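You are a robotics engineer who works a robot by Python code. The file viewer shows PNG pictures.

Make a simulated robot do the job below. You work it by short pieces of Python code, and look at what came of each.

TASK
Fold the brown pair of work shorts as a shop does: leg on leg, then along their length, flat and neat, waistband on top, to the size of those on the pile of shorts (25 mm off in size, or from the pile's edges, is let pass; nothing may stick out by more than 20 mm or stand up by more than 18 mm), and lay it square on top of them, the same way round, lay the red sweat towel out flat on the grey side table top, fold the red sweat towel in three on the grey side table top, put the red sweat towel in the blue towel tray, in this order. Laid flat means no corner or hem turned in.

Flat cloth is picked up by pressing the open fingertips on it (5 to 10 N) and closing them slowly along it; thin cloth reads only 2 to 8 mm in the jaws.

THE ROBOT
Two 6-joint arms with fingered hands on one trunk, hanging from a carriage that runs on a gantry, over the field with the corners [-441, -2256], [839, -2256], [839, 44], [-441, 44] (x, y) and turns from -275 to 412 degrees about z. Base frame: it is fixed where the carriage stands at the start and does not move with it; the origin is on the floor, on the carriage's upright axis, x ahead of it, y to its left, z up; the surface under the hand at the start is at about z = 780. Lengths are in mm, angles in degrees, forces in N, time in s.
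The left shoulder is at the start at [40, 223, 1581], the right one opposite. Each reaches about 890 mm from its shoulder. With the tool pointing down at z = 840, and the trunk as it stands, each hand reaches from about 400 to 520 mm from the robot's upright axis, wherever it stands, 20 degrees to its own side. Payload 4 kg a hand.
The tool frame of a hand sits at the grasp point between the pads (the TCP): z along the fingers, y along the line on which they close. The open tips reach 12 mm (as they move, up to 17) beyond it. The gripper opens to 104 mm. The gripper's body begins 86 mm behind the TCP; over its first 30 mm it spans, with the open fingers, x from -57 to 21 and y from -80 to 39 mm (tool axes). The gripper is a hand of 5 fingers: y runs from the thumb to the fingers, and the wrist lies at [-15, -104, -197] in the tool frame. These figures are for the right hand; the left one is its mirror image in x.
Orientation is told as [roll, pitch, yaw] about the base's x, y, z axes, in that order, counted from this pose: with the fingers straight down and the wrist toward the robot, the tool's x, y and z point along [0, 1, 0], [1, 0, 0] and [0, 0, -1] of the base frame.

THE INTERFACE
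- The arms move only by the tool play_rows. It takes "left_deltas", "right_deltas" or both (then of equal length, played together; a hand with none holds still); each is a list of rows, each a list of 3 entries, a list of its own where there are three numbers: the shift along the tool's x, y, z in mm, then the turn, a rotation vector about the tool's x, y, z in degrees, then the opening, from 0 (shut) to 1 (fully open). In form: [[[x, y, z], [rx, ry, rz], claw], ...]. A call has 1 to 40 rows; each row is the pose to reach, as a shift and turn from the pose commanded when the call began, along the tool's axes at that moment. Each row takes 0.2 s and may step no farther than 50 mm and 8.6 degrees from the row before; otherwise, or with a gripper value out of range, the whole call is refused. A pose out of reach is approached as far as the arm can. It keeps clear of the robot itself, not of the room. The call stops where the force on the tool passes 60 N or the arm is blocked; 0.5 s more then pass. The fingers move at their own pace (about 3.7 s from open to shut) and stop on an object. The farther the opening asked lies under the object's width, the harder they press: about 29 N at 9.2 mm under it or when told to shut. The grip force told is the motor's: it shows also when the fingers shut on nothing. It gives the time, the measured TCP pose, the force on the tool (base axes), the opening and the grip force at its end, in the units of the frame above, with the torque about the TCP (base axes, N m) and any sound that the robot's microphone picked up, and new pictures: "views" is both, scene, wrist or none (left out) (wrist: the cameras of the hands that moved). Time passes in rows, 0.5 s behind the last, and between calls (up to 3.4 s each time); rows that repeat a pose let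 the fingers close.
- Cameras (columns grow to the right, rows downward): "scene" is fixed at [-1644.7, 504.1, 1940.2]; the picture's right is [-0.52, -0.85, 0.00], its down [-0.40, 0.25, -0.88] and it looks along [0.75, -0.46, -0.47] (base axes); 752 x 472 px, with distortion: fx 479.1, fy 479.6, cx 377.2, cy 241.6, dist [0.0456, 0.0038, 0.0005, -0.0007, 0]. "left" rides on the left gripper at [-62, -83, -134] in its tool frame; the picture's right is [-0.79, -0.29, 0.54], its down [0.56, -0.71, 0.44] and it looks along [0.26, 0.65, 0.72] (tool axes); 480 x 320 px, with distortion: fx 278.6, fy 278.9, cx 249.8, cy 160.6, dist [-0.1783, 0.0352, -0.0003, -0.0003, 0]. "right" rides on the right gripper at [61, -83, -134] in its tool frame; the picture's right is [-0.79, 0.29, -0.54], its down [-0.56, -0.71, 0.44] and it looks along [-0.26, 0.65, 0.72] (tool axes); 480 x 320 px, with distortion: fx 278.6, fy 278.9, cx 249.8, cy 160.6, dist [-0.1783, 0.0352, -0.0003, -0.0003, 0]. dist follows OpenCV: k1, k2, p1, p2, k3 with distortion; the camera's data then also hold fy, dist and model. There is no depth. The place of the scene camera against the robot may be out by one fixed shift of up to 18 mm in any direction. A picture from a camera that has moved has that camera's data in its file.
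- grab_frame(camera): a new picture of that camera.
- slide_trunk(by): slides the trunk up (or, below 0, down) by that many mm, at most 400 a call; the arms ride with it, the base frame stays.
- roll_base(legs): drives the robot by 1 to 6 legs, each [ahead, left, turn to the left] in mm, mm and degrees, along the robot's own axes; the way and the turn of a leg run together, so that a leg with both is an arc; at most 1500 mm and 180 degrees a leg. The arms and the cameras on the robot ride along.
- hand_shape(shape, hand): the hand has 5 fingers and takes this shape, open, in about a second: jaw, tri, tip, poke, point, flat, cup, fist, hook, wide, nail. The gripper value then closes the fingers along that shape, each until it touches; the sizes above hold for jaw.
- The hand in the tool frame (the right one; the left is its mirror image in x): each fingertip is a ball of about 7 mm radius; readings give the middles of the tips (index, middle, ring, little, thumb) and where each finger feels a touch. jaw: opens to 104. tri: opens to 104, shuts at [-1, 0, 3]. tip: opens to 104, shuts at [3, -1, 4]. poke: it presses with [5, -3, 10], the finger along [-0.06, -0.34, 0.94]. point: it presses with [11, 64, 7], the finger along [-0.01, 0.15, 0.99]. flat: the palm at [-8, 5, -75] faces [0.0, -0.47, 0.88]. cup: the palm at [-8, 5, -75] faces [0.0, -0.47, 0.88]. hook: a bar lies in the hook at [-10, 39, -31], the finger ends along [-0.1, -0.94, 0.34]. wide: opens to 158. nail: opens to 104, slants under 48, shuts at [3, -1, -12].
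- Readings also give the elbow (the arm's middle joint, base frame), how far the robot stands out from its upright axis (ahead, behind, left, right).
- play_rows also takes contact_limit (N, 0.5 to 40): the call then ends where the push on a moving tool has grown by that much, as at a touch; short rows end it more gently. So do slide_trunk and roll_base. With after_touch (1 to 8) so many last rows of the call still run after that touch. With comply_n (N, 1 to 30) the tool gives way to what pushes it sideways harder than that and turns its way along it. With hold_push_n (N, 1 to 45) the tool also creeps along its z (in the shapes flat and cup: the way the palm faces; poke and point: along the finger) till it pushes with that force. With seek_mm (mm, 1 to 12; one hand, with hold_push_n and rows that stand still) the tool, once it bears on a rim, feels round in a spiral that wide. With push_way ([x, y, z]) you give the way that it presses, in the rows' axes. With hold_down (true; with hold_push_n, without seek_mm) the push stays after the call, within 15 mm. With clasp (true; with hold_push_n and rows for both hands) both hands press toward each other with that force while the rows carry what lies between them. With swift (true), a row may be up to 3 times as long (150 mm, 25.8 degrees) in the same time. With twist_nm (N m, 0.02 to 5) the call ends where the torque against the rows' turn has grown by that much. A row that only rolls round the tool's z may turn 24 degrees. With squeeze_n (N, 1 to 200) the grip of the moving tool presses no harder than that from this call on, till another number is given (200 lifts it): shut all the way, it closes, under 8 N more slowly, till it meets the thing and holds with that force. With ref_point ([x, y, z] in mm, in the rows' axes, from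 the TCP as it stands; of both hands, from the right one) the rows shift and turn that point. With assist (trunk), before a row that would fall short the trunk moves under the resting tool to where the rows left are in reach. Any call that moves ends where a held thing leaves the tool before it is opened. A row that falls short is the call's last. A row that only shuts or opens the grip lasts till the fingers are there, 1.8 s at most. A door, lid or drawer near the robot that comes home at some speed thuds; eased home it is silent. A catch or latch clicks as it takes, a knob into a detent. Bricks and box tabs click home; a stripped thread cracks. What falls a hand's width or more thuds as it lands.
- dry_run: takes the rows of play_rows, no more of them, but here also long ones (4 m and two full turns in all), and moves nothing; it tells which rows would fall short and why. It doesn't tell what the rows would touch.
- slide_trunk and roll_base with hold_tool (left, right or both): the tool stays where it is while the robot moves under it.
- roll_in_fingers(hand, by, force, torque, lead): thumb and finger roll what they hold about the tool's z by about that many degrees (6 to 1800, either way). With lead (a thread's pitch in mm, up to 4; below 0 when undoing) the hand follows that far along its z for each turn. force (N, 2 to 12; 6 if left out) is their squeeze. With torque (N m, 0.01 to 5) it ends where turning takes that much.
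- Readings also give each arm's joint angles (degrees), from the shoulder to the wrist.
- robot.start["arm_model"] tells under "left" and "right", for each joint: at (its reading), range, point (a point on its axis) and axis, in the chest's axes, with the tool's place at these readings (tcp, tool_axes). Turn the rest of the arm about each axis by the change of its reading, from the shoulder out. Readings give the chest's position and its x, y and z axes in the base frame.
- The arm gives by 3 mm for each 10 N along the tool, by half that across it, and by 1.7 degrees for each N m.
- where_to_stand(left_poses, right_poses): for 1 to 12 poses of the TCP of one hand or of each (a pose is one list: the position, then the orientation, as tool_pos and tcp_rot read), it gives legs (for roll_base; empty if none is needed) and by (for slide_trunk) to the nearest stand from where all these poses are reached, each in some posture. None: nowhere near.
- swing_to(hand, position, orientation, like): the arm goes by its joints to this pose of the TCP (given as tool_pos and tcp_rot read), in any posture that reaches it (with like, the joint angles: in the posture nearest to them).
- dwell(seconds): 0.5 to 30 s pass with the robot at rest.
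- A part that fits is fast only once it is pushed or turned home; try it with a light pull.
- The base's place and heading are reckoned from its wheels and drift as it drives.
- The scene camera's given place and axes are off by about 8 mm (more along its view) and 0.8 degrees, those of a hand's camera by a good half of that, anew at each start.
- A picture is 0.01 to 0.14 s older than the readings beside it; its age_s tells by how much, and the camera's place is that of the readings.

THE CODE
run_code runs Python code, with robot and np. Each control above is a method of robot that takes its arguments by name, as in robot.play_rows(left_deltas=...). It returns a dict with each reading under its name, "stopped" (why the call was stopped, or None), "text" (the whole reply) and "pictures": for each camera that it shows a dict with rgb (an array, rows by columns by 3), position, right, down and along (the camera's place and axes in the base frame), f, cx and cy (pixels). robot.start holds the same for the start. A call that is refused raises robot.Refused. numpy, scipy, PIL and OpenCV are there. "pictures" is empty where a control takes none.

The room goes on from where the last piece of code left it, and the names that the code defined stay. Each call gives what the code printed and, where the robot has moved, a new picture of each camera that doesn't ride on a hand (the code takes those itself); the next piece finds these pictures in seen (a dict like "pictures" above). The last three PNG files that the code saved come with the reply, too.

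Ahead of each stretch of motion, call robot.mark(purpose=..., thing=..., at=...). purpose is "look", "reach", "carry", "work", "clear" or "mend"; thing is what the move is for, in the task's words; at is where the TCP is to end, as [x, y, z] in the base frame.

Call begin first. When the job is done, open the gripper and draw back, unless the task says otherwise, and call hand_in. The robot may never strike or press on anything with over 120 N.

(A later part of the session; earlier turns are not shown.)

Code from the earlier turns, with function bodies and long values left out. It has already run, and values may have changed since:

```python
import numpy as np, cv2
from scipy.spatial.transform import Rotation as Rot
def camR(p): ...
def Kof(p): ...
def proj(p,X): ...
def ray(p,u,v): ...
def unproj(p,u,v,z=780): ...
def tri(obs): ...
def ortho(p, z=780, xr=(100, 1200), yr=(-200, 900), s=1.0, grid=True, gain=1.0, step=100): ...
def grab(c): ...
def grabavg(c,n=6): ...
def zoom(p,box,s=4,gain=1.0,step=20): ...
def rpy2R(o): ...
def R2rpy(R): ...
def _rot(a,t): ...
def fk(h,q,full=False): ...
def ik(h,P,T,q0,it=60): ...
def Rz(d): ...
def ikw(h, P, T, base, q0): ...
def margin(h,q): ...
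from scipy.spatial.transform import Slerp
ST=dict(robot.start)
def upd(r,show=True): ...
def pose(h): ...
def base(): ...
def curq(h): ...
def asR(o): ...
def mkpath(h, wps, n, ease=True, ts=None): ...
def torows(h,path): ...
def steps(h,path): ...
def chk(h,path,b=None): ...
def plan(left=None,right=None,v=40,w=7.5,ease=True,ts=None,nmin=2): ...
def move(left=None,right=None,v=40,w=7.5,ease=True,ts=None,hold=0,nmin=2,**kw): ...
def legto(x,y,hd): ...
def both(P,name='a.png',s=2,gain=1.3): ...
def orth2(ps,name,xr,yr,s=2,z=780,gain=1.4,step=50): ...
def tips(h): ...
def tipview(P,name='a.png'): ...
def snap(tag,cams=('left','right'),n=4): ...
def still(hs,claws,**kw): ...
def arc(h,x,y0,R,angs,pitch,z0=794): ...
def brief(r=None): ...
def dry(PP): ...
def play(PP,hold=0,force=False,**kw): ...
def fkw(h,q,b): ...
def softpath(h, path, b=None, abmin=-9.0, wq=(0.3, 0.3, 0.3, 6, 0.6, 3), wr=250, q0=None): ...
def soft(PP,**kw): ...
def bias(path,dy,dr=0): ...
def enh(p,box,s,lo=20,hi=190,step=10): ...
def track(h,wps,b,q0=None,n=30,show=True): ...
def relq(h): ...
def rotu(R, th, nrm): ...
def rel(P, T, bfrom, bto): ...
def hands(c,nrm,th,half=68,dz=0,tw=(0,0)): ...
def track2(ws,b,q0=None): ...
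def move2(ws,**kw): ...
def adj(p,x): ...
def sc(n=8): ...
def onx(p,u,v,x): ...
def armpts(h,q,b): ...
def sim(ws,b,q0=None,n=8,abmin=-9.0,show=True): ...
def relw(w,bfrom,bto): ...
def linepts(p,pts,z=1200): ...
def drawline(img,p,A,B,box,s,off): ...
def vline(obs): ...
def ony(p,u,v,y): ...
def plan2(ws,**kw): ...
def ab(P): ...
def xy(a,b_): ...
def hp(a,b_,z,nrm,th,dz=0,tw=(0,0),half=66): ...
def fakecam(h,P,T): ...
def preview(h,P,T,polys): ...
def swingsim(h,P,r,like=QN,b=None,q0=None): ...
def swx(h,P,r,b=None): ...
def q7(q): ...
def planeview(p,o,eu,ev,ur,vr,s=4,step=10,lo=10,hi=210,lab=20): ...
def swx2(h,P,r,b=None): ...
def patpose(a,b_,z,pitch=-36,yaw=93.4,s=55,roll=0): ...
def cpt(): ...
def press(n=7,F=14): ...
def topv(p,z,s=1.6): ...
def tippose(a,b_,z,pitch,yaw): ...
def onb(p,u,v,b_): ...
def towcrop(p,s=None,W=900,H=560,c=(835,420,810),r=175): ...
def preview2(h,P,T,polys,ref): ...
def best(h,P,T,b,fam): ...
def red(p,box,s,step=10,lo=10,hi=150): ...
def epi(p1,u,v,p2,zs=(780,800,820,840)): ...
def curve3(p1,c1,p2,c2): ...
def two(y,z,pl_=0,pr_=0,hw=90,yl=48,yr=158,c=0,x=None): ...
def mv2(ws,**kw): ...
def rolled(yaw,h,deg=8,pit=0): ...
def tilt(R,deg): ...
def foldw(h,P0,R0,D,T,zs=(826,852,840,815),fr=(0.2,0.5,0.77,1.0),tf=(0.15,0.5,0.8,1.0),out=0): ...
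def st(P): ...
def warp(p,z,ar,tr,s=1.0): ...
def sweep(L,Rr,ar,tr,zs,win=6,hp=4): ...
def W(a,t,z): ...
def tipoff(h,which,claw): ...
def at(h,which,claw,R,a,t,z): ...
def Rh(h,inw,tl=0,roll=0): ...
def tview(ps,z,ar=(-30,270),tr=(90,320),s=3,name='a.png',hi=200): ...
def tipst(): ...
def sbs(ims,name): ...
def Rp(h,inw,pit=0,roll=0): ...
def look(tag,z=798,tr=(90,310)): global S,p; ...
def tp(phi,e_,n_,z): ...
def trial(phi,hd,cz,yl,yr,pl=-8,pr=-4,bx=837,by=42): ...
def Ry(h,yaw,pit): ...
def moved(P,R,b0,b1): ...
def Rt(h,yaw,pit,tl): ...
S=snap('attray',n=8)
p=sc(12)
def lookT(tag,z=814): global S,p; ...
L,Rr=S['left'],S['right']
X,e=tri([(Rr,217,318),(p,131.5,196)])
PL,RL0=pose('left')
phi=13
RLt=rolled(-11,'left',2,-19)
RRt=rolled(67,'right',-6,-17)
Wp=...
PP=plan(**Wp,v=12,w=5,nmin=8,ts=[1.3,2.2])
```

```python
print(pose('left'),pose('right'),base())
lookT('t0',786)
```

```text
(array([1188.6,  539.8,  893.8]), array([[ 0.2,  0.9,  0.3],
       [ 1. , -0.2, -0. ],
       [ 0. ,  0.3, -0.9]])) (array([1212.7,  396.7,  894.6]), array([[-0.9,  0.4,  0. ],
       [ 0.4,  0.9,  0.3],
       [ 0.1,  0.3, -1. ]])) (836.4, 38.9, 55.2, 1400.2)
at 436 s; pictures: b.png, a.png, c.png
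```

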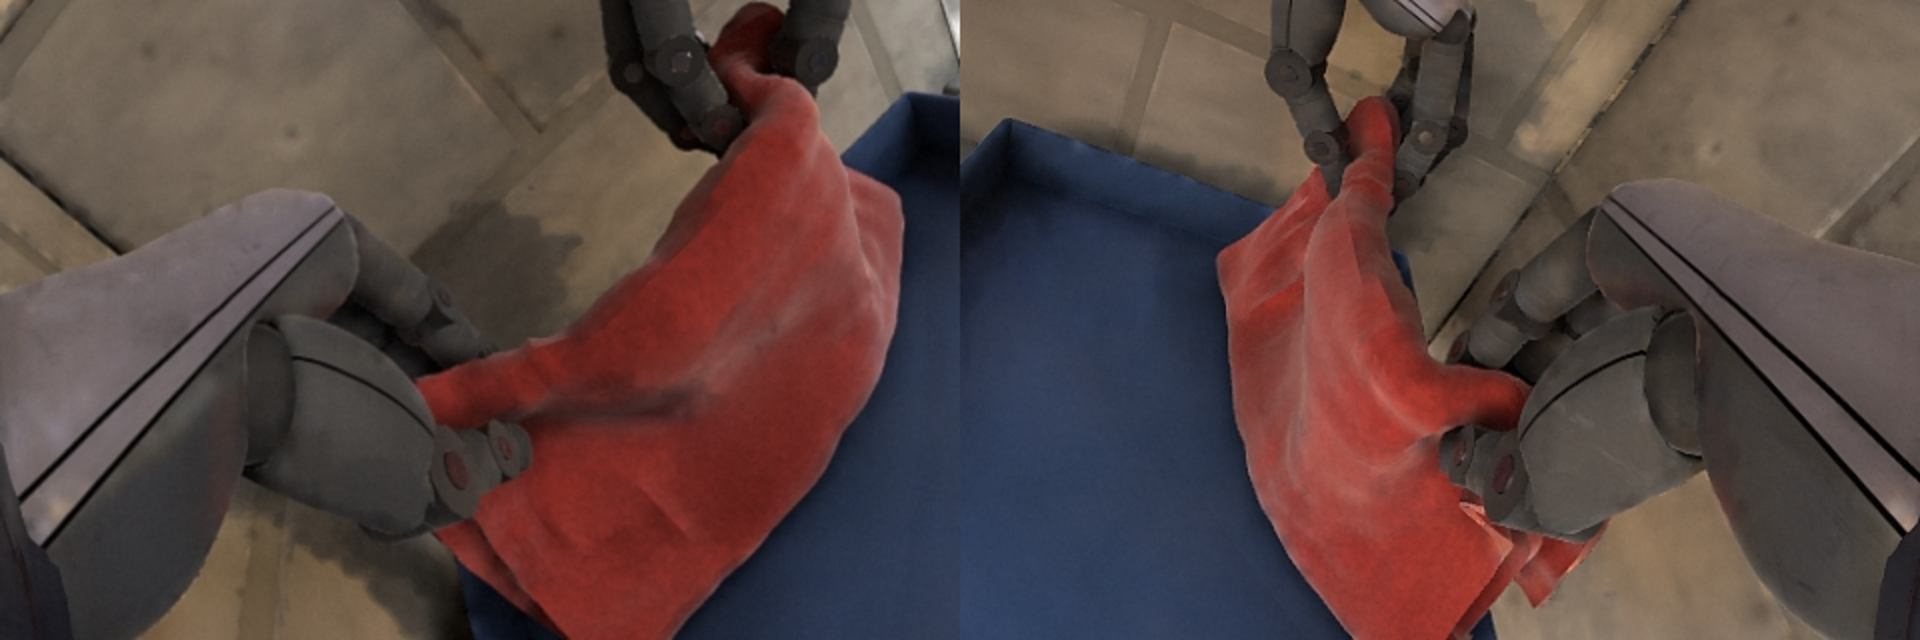

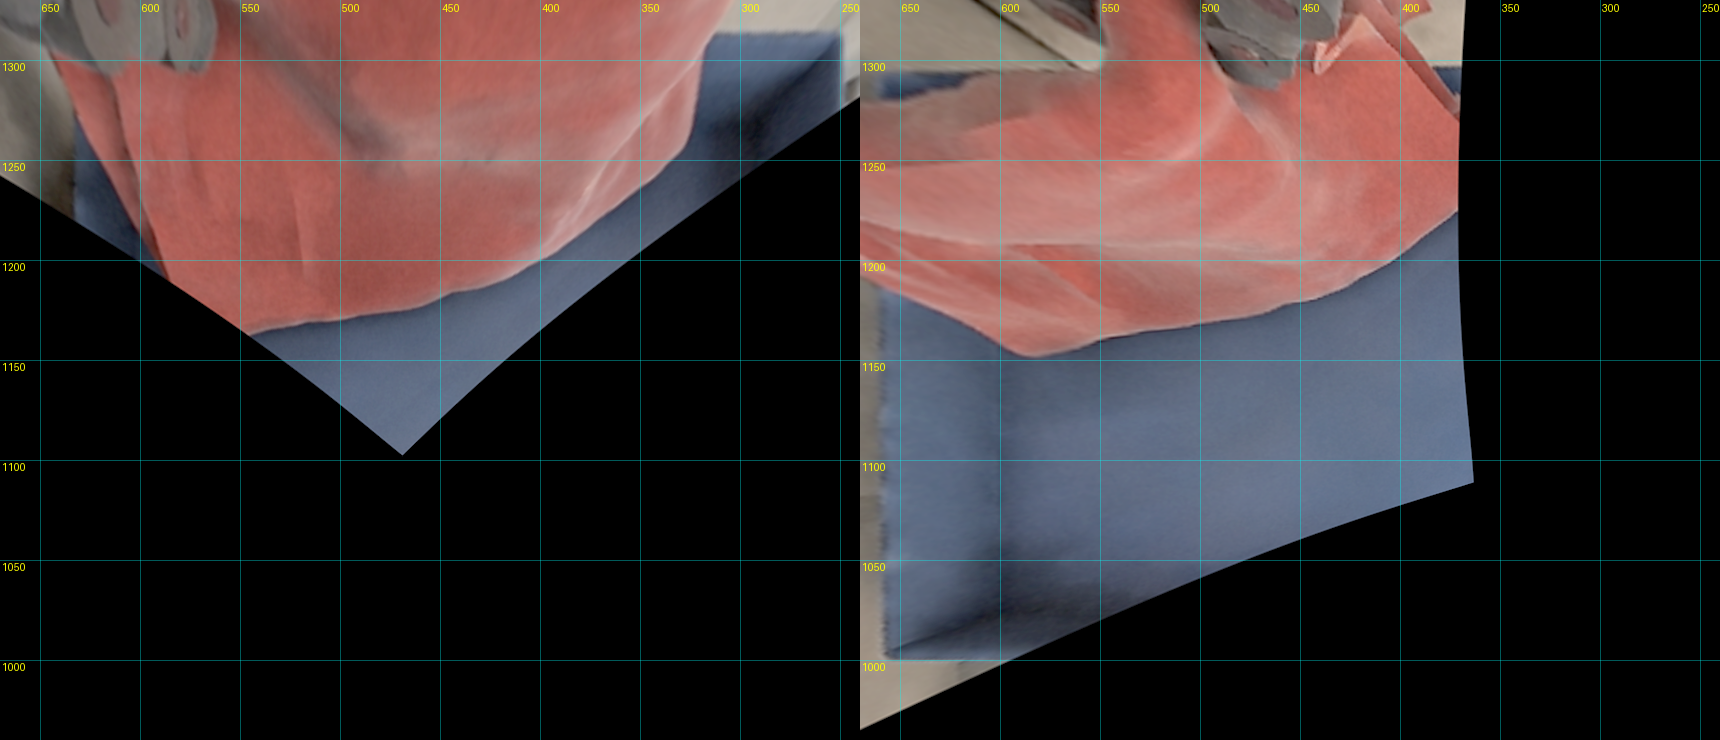

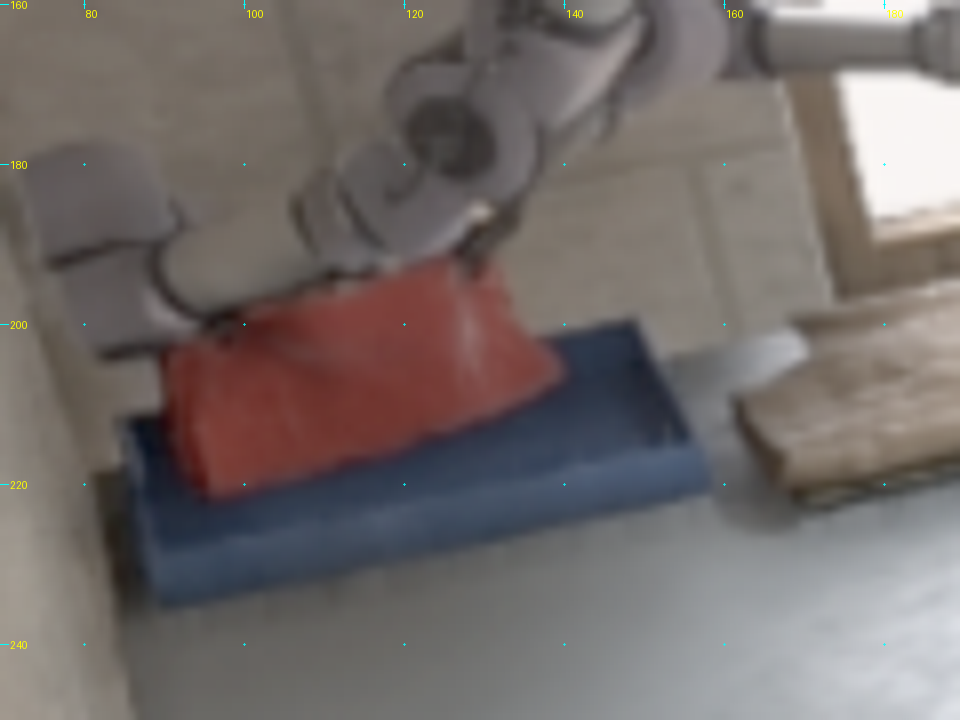

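```python
print(R2rpy(RLt),R2rpy(RRt))
RL2=rolled(-11,'left',2,-17); RR2=RRt
print(R2rpy(RL2))
WL=[(tp(13,-74,26,882),RLt,0),(tp(13,-74,-12,850),RLt,0),(tp(13,-74,-47,809),RLt,0)]
WR=[(tp(13,71,22,883),RRt,0),(tp(13,71,-10,851),RRt,0),(tp(13,71,-42,809),RRt,0)]
q=track('left',WL,base()); q=track('right',WR,base())
print(ST['left_tool_pos'],ST['right_tool_pos'])
print([k for k in ST.keys()])
print(tips('left'),tips('right'))
```

```text
[  2. -19. -11.] [  6. -17.  67.]
[  2. -17. -11.]
left [1150.7  531.   882. ] [  2. -19. -11.] q [  27.3   -1.7   44.4 -120.7   57.9   86.4] err 0.0 min|q5| 55 minab -4 dq 0
left [1113.7  522.4  850. ] [  2. -19. -11.] q [  22.7    0.6   45.5 -116.7   57.6   81.8] err 0.0 min|q5| 58 minab -2 dq 0
left [1079.6  514.5  809. ] [  2. -19. -11.] q [  20.2    2.4   40.8 -110.7   55.8   73.3] err 0.0 min|q5| 56 minab 1 dq 0
right [1179.4  388.8  883. ] [  6. -17.  67.] q [  -7.    -2.8   94.7 -158.4   37.3  156.6] err 0.0 min|q5| 37 minab -3 dq 0
right [1148.2  381.6  851. ] [  6. -17.  67.] q [ -10.3   -6.3   90.6 -157.2   30.6  150.9] err 0.0 min|q5| 31 minab -6 dq 0
right [1117.   374.4  809. ] [  6. -17.  67.] q [ -12.2   -9.4   81.9 -150.5   21.1  140. ] err 0.0 min|q5| 21 minab -9 dq 0
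[1188.6, 539.8, 893.8] [1212.7, 396.7, 894.6]
['stopped', 'text', 't', 'left_tool_pos', 'left_tcp_rot', 'left_contact_force', 'left_wrist_torque', 'left_grip_width', 'left_grasp_force', 'left_shape', 'left_fingertips', 'left_joint angles', 'left_elbow', 'right_tool_pos', 'right_tcp_rot', 'right_contact_force', 'right_wrist_torque', 'right_grip_width', 'right_grasp_force', 'right_shape', 'right_fingertips', 'right_joint angles', 'right_elbow', 'trunk travel left (down, up)', 'robot x, y, heading', 'stands out', 'chest position', 'chest axes', 'pictures', 'arm_model', "left joints allow a turn about the tool's z of", "right joints allow a turn about the tool's z of", 'left_mean force', 'right_mean force', 'stopped in row 4 (left hand)', 'stopped in row 6 (right hand)', 'stopped in row 14 (left hand)', 'left_touch', 'right_touch']
[[1203.3  530.1  894. ]
 [1202.6  547.8  894.5]
 [1199.   564.1  896. ]
 [1198.4  582.3  909.3]
 [1184.6  536.9  891.1]] [[1211.4  411.7  895.2]
 [1227.   407.3  893.2]
 [1241.8  394.9  893.4]
 [1257.   384.   903.8]
 [1213.   392.6  893.2]]
at 436 s; pictures: none, as the robot has not moved
```

```python
robot.mark(purpose="carry",thing="red sweat towel",at=[float(v) for v in tp(13,-74,-47,809)])
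PP=plan(left=WL[:2],right=WR[:2],v=14)
print(len(PP['left']))
r=play(PP)
print(ST['stopped'],ST['left_tool_pos'],ST['right_tool_pos'],ST['left_contact_force'],ST['right_contact_force'],ST['left_grip_width'],ST['right_grip_width'])
lookT('t1',790)
```

```text
9
t 437.9 stopped None base [838.8, 42.9, 55.2] chest [836.5, 39.0, 1400.2]
  left [1113.2, 523.0, 849.7] [1.8, -18.9, -11.0] F [0.2, -0.2, 0.5] w 5.6 g 28.7 q [22.9, 0.6, 0.0, 45.1, -116.8, 57.7, 81.8]
  right [1148.4, 382.1, 850.9] [6.2, -17.1, 66.8] F [0.1, 1.3, -0.6] w 7.6 g 29.0 q [-10.3, -6.3, 0.0, 90.5, -157.1, 30.4, 151.1]
None [1113.2, 523.0, 849.7] [1148.4, 382.1, 850.9] [0.2, -0.2, 0.5] [0.1, 1.3, -0.6] 5.6 7.6
at 438 s; pictures: scene, b.png, a.png, c.png
```

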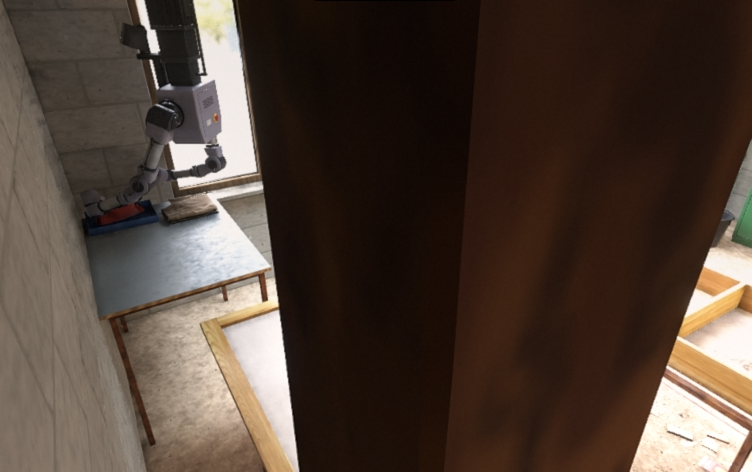

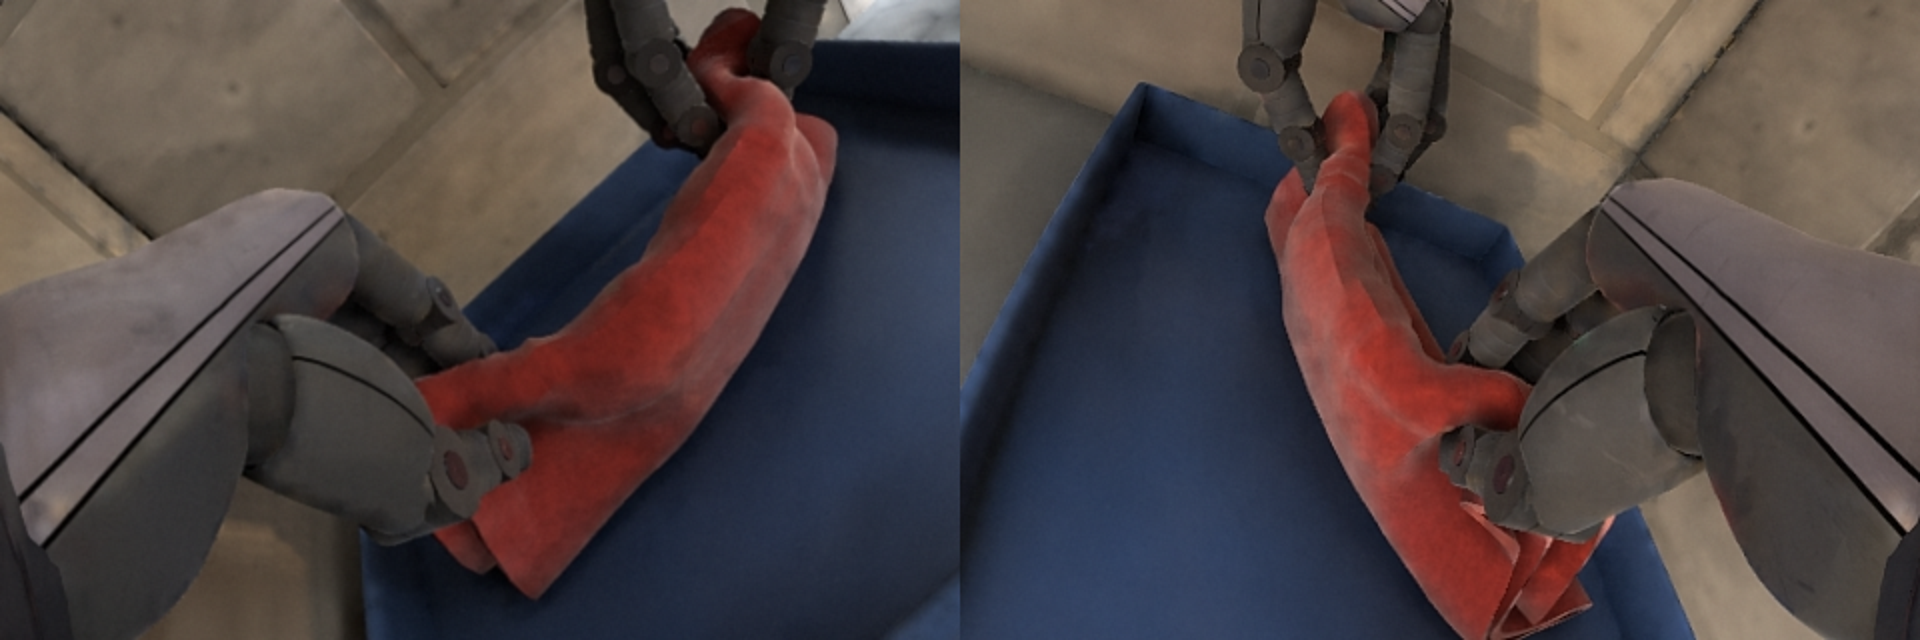

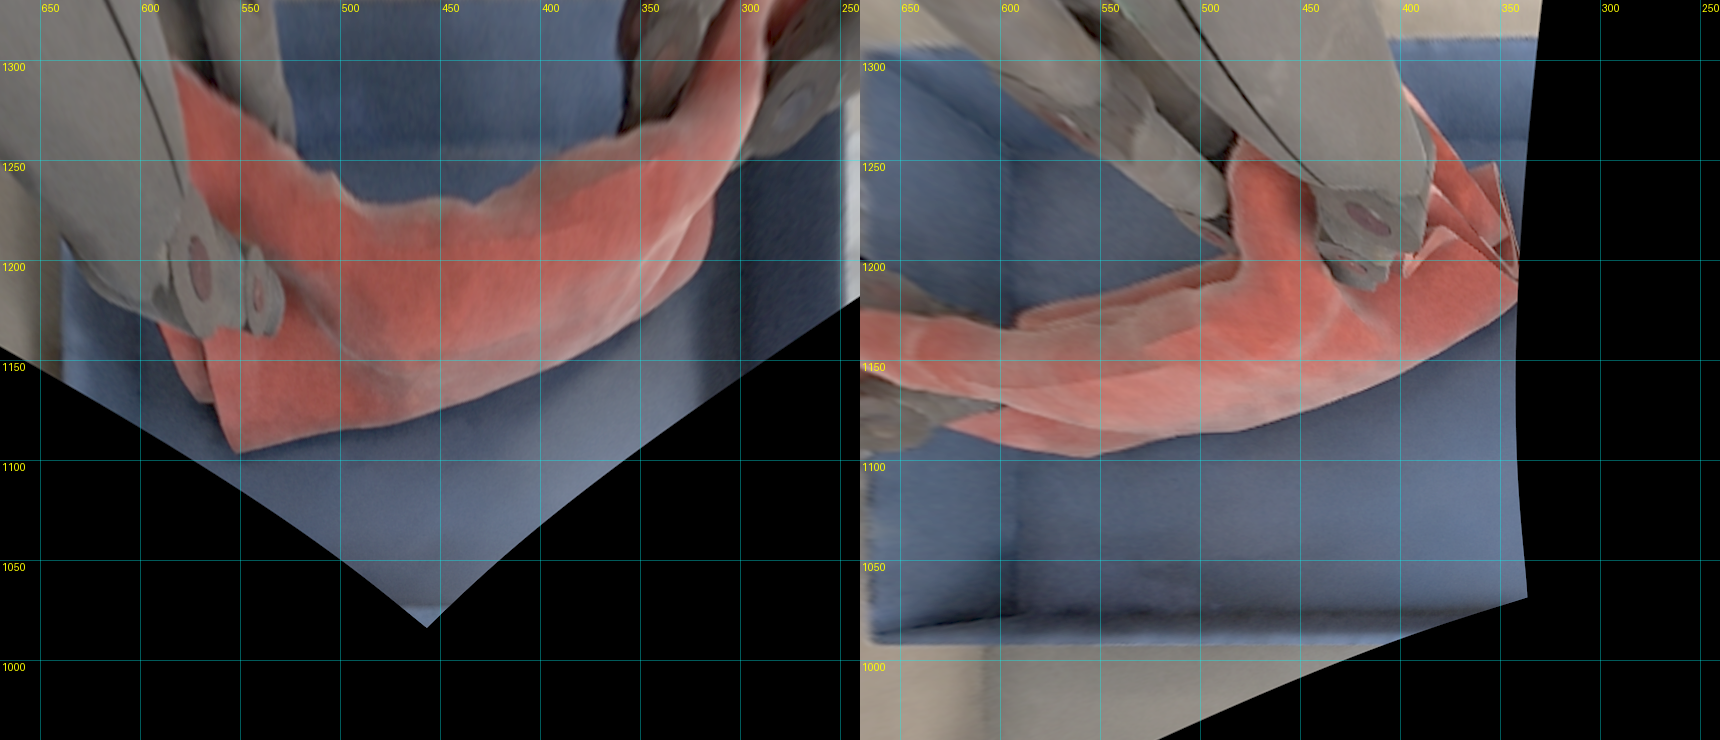

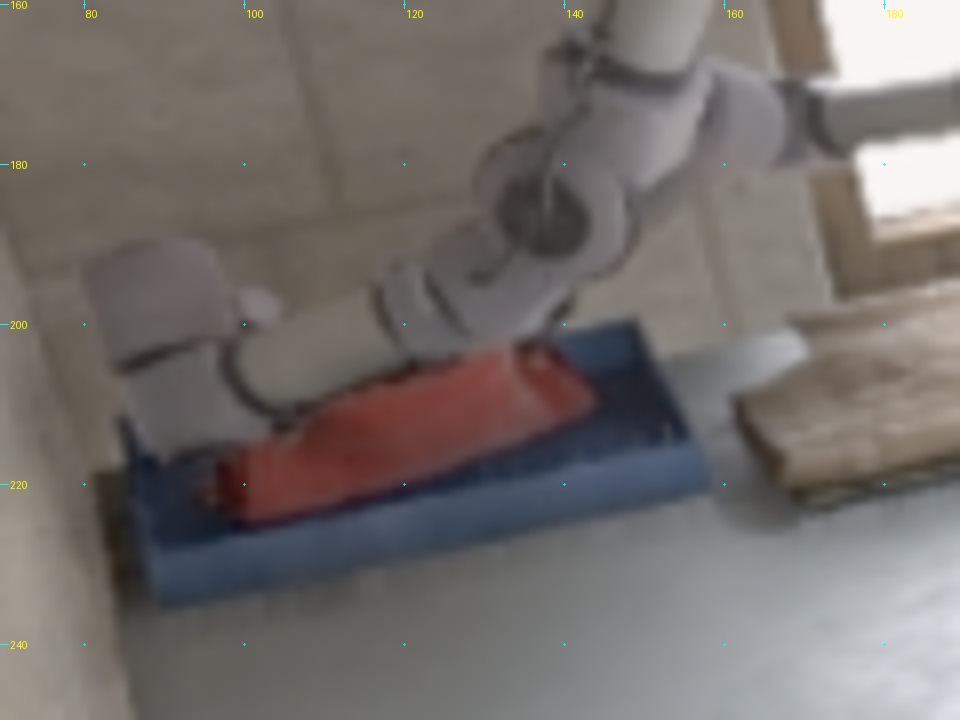

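```python
WL3=[(tp(13,-74,-34,830),RLt,0),(tp(13,-74,-52,811),RLt,0)]
WR3=[(tp(13,71,-28,830),RRt,0),(tp(13,71,-42,811),RRt,0)]
PP=plan(left=WL3,right=WR3,v=14)
print(len(PP['left']),dry(PP))
if not dry(PP):
    r=play(PP,contact_limit=None) if False else play(PP)
    lookT('t2',790)
```

```text
6 []
t 439.5 stopped None base [838.8, 42.9, 55.2] chest [836.5, 39.0, 1400.2]
  left [1075.8, 513.6, 811.3] [2.4, -19.1, -11.2] F [0.1, -0.2, 0.1] w 5.6 g 29.2 q [19.1, 2.6, 0.0, 42.7, -110.9, 56.3, 73.8]
  right [1116.8, 374.0, 811.4] [6.2, -17.1, 66.8] F [0.0, 0.9, 0.6] w 7.6 g 28.5 q [-12.5, -9.4, 0.0, 82.7, -150.9, 21.3, 140.8]
at 440 s; pictures: scene, b.png, a.png, c.png
```

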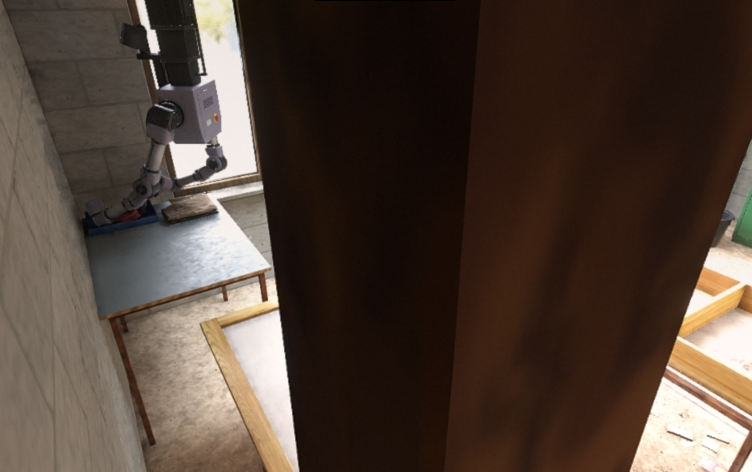

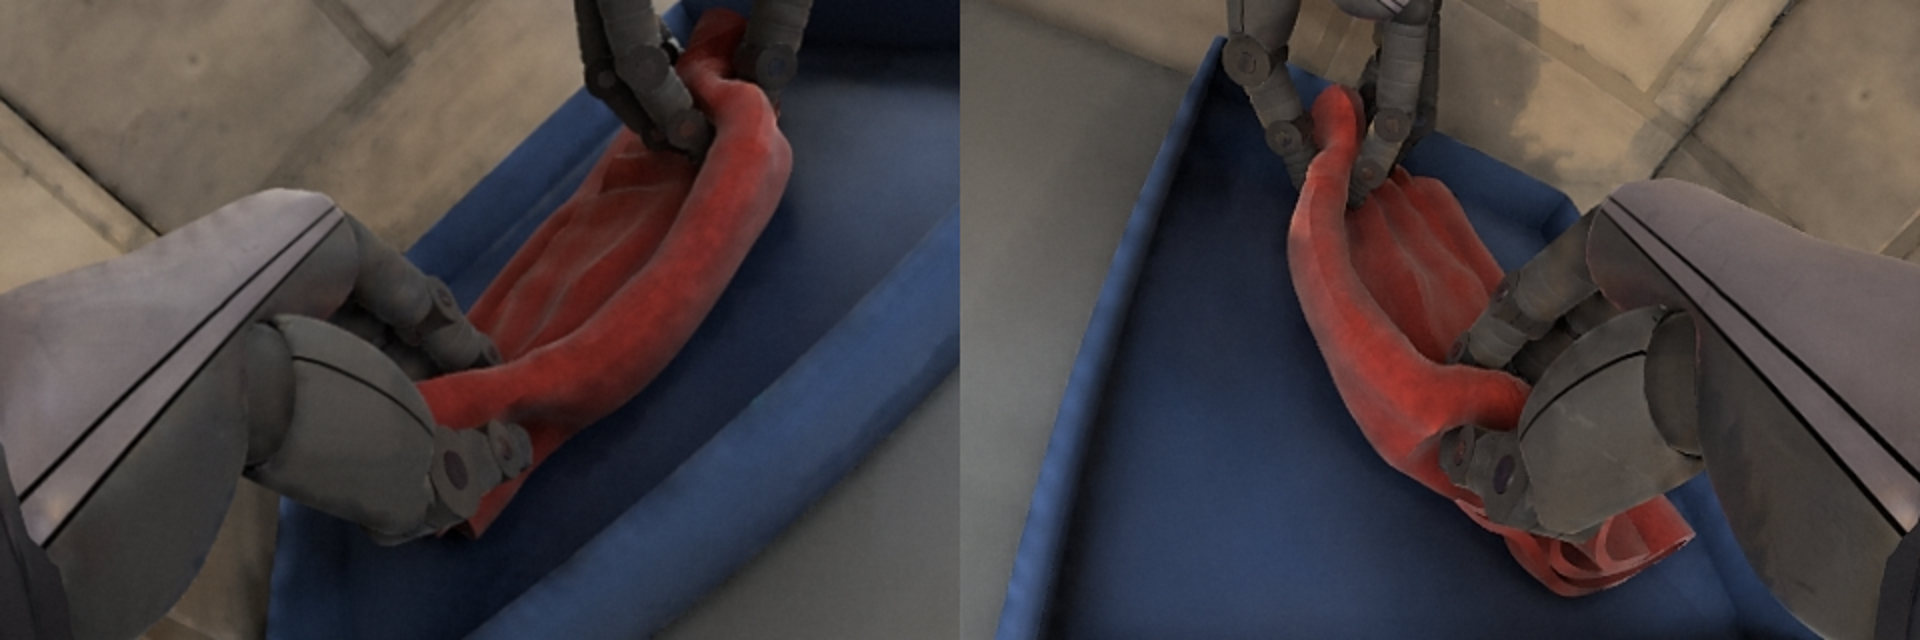

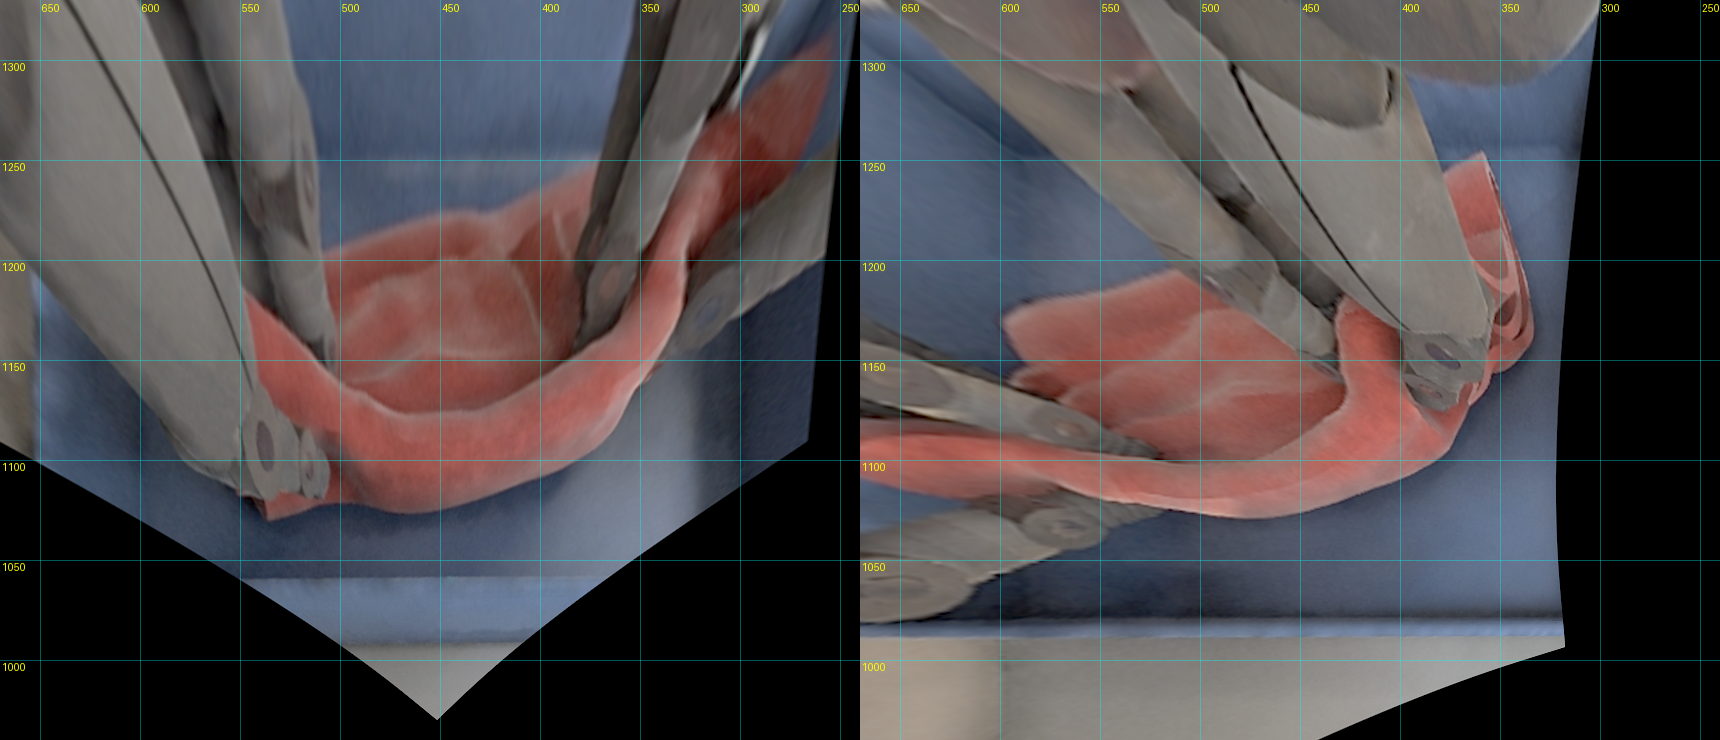

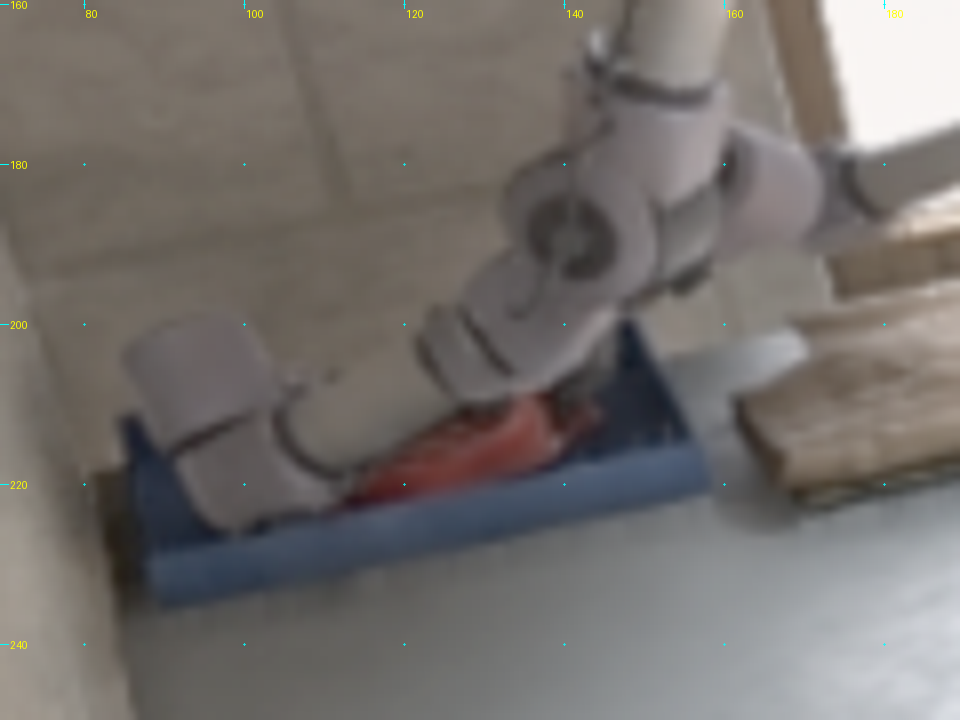

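```python
b=base(); q0=curq('right')
for yaw in (66,55,45,35,25):
  for pit in (-17,-28):
    for roll in (-6,5,15):
        R=rolled(yaw,'right',roll,pit)
        P=tp(13,74,-44,811)
        p0,r0=fkw('right',q0,b); q=q0.copy(); sl=Slerp([0,1],Rot.from_matrix([r0,R])); E=0
        for u in np.linspace(0,1,16)[1:]:
            q,e=ikw('right',p0+(P-p0)*u,sl(u).as_matrix(),b,q); E=max(E,e)
        print(yaw,pit,roll,'z',np.round(R[:,2],2).tolist(),'q',np.round(q).tolist(),'err %.1f'%E)
print([ (j['range']) for j in robot.start['arm_model']['right']['joints']] if 'joints' in robot.start['arm_model']['right'] else robot.start['arm_model']['right'])
zoom(S['right'],(200,160,400,320),5,1.8).save('a.png')
zoom(S['left'],(260,0,460,160),5,1.8).save('b.png')
```

```text
66 -17 -6 z [0.02, 0.31, -0.95] q [-13.0, -10.0, 83.0, -153.0, 21.0, 143.0] err 0.0
66 -17 5 z [0.2, 0.23, -0.95] q [-15.0, -14.0, 89.0, -164.0, 21.0, 158.0] err 69.9
66 -17 15 z [0.35, 0.15, -0.92] q [-17.0, -18.0, 96.0, -164.0, 23.0, 167.0] err 158.3
66 -28 -6 z [0.09, 0.47, -0.88] q [-15.0, -19.0, 73.0, -74.0, 11.0, 54.0] err 0.2
66 -28 5 z [0.27, 0.39, -0.88] q [-16.0, -23.0, 78.0, -30.0, 2.0, -6.0] err 54.8
66 -28 15 z [0.42, 0.31, -0.85] q [-18.0, -15.0, 90.0, -164.0, 5.0, 172.0] err 144.1
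55 -17 -6 z [0.08, 0.3, -0.95] q [-15.0, -13.0, 89.0, -164.0, 21.0, 172.0] err 66.1
55 -17 5 z [0.24, 0.19, -0.95] q [-17.0, -17.0, 96.0, -164.0, 24.0, 172.0] err 140.5
55 -17 15 z [0.37, 0.08, -0.92] q [-19.0, -22.0, 102.0, -164.0, 25.0, 172.0] err 205.3
55 -28 -6 z [0.18, 0.44, -0.88] q [-17.0, -23.0, 81.0, -16.0, -0.0, -9.0] err 58.1
55 -28 5 z [0.34, 0.33, -0.88] q [-19.0, -15.0, 93.0, -164.0, 7.0, 172.0] err 122.5
55 -28 15 z [0.47, 0.22, -0.85] q [-21.0, -19.0, 101.0, -164.0, 10.0, 172.0] err 186.5
45 -17 -6 z [0.13, 0.28, -0.95] q [-17.0, -16.0, 95.0, -164.0, 20.0, 172.0] err 101.7
45 -17 5 z [0.27, 0.14, -0.95] q [-19.0, -21.0, 102.0, -164.0, 23.0, 172.0] err 175.8
45 -17 15 z [0.38, 0.02, -0.92] q [-21.0, -23.0, 107.0, -164.0, 25.0, 172.0] err 221.9
45 -28 -6 z [0.26, 0.4, -0.88] q [-19.0, -14.0, 93.0, -164.0, 6.0, 172.0] err 93.7
45 -28 5 z [0.39, 0.27, -0.88] q [-22.0, -19.0, 101.0, -164.0, 10.0, 172.0] err 167.9
45 -28 15 z [0.5, 0.14, -0.85] q [-25.0, -23.0, 108.0, -164.0, 11.0, 172.0] err 228.1
35 -17 -6 z [0.18, 0.25, -0.95] q [-20.0, -19.0, 100.0, -164.0, 20.0, 172.0] err 146.2
35 -17 5 z [0.29, 0.1, -0.95] q [-22.0, -23.0, 106.0, -164.0, 22.0, 172.0] err 203.3
35 -17 15 z [0.38, -0.05, -0.92] q [-24.0, -23.0, 110.0, -164.0, 24.0, 172.0] err 232.7
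35 -28 -6 z [0.32, 0.35, -0.88] q [-22.0, -18.0, 102.0, -164.0, 9.0, 172.0] err 152.7
35 -28 5 z [0.43, 0.2, -0.88] q [-25.0, -23.0, 109.0, -164.0, 11.0, 172.0] err 216.7
35 -28 15 z [0.52, 0.05, -0.85] q [-28.0, -23.0, 113.0, -164.0, 12.0, 172.0] err 246.7
25 -17 -6 z [0.22, 0.22, -0.95] q [-23.0, -23.0, 107.0, -164.0, 18.0, 172.0] err 190.6
25 -17 5 z [0.3, 0.04, -0.95] q [-25.0, -23.0, 111.0, -164.0, 21.0, 172.0] err 219.9
25 -17 15 z [0.37, -0.12, -0.92] q [-27.0, -23.0, 114.0, -164.0, 24.0, 172.0] err 246.4
25 -28 -6 z [0.38, 0.29, -0.88] q [-27.0, -22.0, 111.0, -164.0, 9.0, 172.0] err 211.1
25 -28 5 z [0.46, 0.12, -0.88] q [-29.0, -23.0, 115.0, -164.0, 10.0, 172.0] err 242.5
25 -28 15 z [0.52, -0.04, -0.85] q [-31.0, -23.0, 117.0, -164.0, 12.0, 172.0] err 265.0
{'at': [29.85, -14.96, 0.0, 50.88, 158.95, 45.46, -166.78], 'range': [[-66.0, 170.0], [-23.0, 147.0], [0.0, 0.0], [2.0, 144.0], [-164.0, 164.0], [-115.0, 115.0], [-172.0, 172.0]], 'point': [[40.0, -152.4, 0.0], [40.0, -223.0, 0.0], [89.6, -196.3, -86.5], [231.7, -134.2, -273.3], [323.0, -112.0, -316.5], [516.6, -16.9, -355.1], [549.7, -16.9, -399.0]], 'axis': [[0.0, -1.0, 0.0], [-0.8673, 0.0, -0.4977], [0.0, 0.0, 0.0], [0.1285, -0.9661, -0.2239], [0.9763, 0.1629, -0.1426], [-0.1825, 0.9736, -0.1374], [0.6018, 0.0001, -0.7986]], 'slides': [False, False, False, False, False, False, False], 'tcp': [621.0, -1.8, -552.3], 'tool_axes': [[0.0002, 1.0, 0.0003], [1.0, -0.0002, 0.0], [0.0, 0.0003, -1.0]]}
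at 440 s; pictures: a.png, b.png
```

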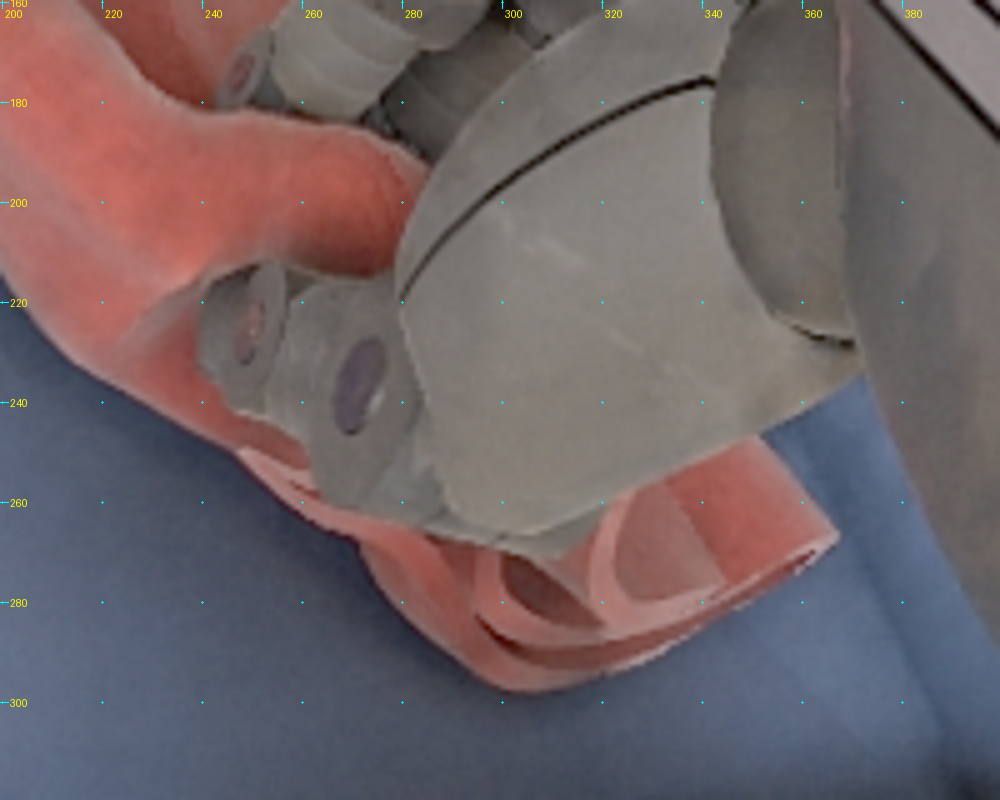

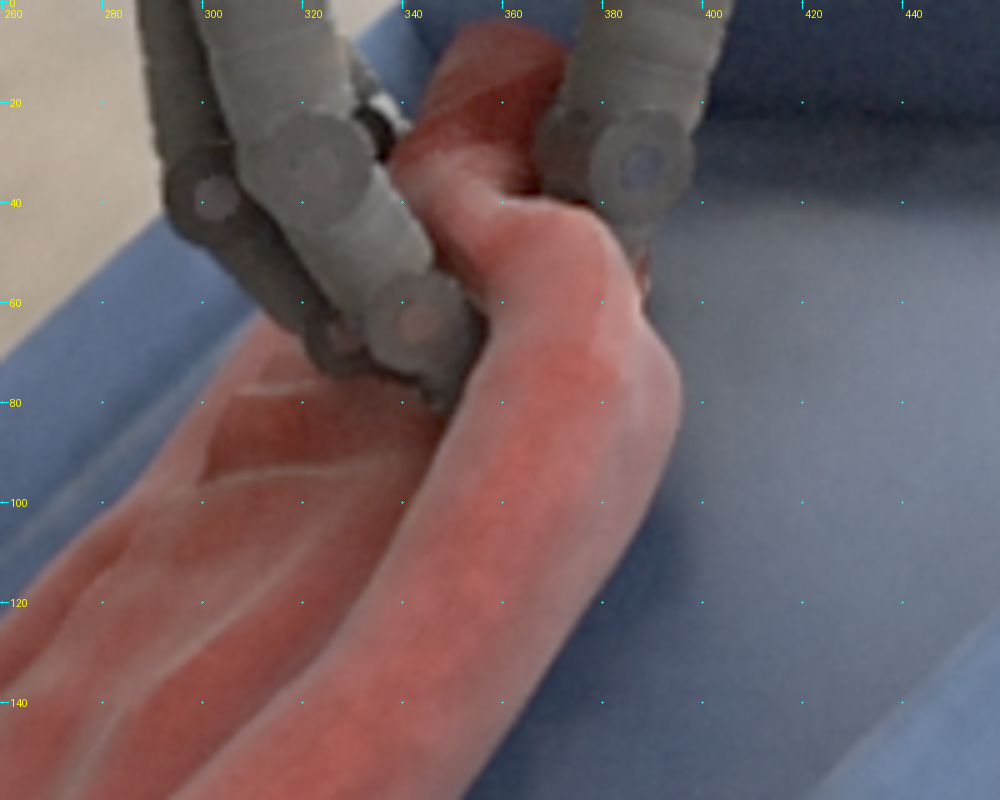

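```python
pl,Rl=pose('left'); pr,Rr=pose('right')
nl=np.array([np.cos(np.radians(-11+8)),np.sin(np.radians(-11+8)),0])
nr=np.array([np.cos(np.radians(55)),np.sin(np.radians(55)),0])
PL=pl-12*nl+[0,0,2]; PR=pr-12*nr+[0,0,2]
n=7
PP={'left':[(pl+(PL-pl)*min(1,max(0,(i)/ (n-1))),RLt,0.38) for i in range(n)],'right':[(pr+(PR-pr)*min(1,max(0,(i)/(n-1))),RRt,0.42) for i in range(n)]}
print(dry(PP))
if not dry(PP):
    robot.mark(purpose="clear",thing="red sweat towel",at=[float(v) for v in PL])
    r=play(PP)
    lookT('t3',795)
```

```text
[]
t 441.4 stopped None base [838.8, 42.9, 55.2] chest [836.6, 39.0, 1400.2]
  left [1063.3, 513.7, 813.5] [1.9, -18.9, -11.0] F [0.7, 0.8, 1.1] w 39.2 g 0.0 q [17.7, 3.8, 0.0, 45.4, -111.0, 57.6, 75.4]
  right [1110.1, 364.3, 813.3] [5.6, -17.0, 67.5] F [-0.4, 0.4, -0.8] w 43.2 g 0.0 q [-14.6, -9.8, 0.0, 84.7, -150.8, 21.7, 139.5]
  !! left_touch [None, None, None, None, [-2.0, -44.1, -22.3]]
at 441 s; pictures: scene, b.png, a.png, c.png
```

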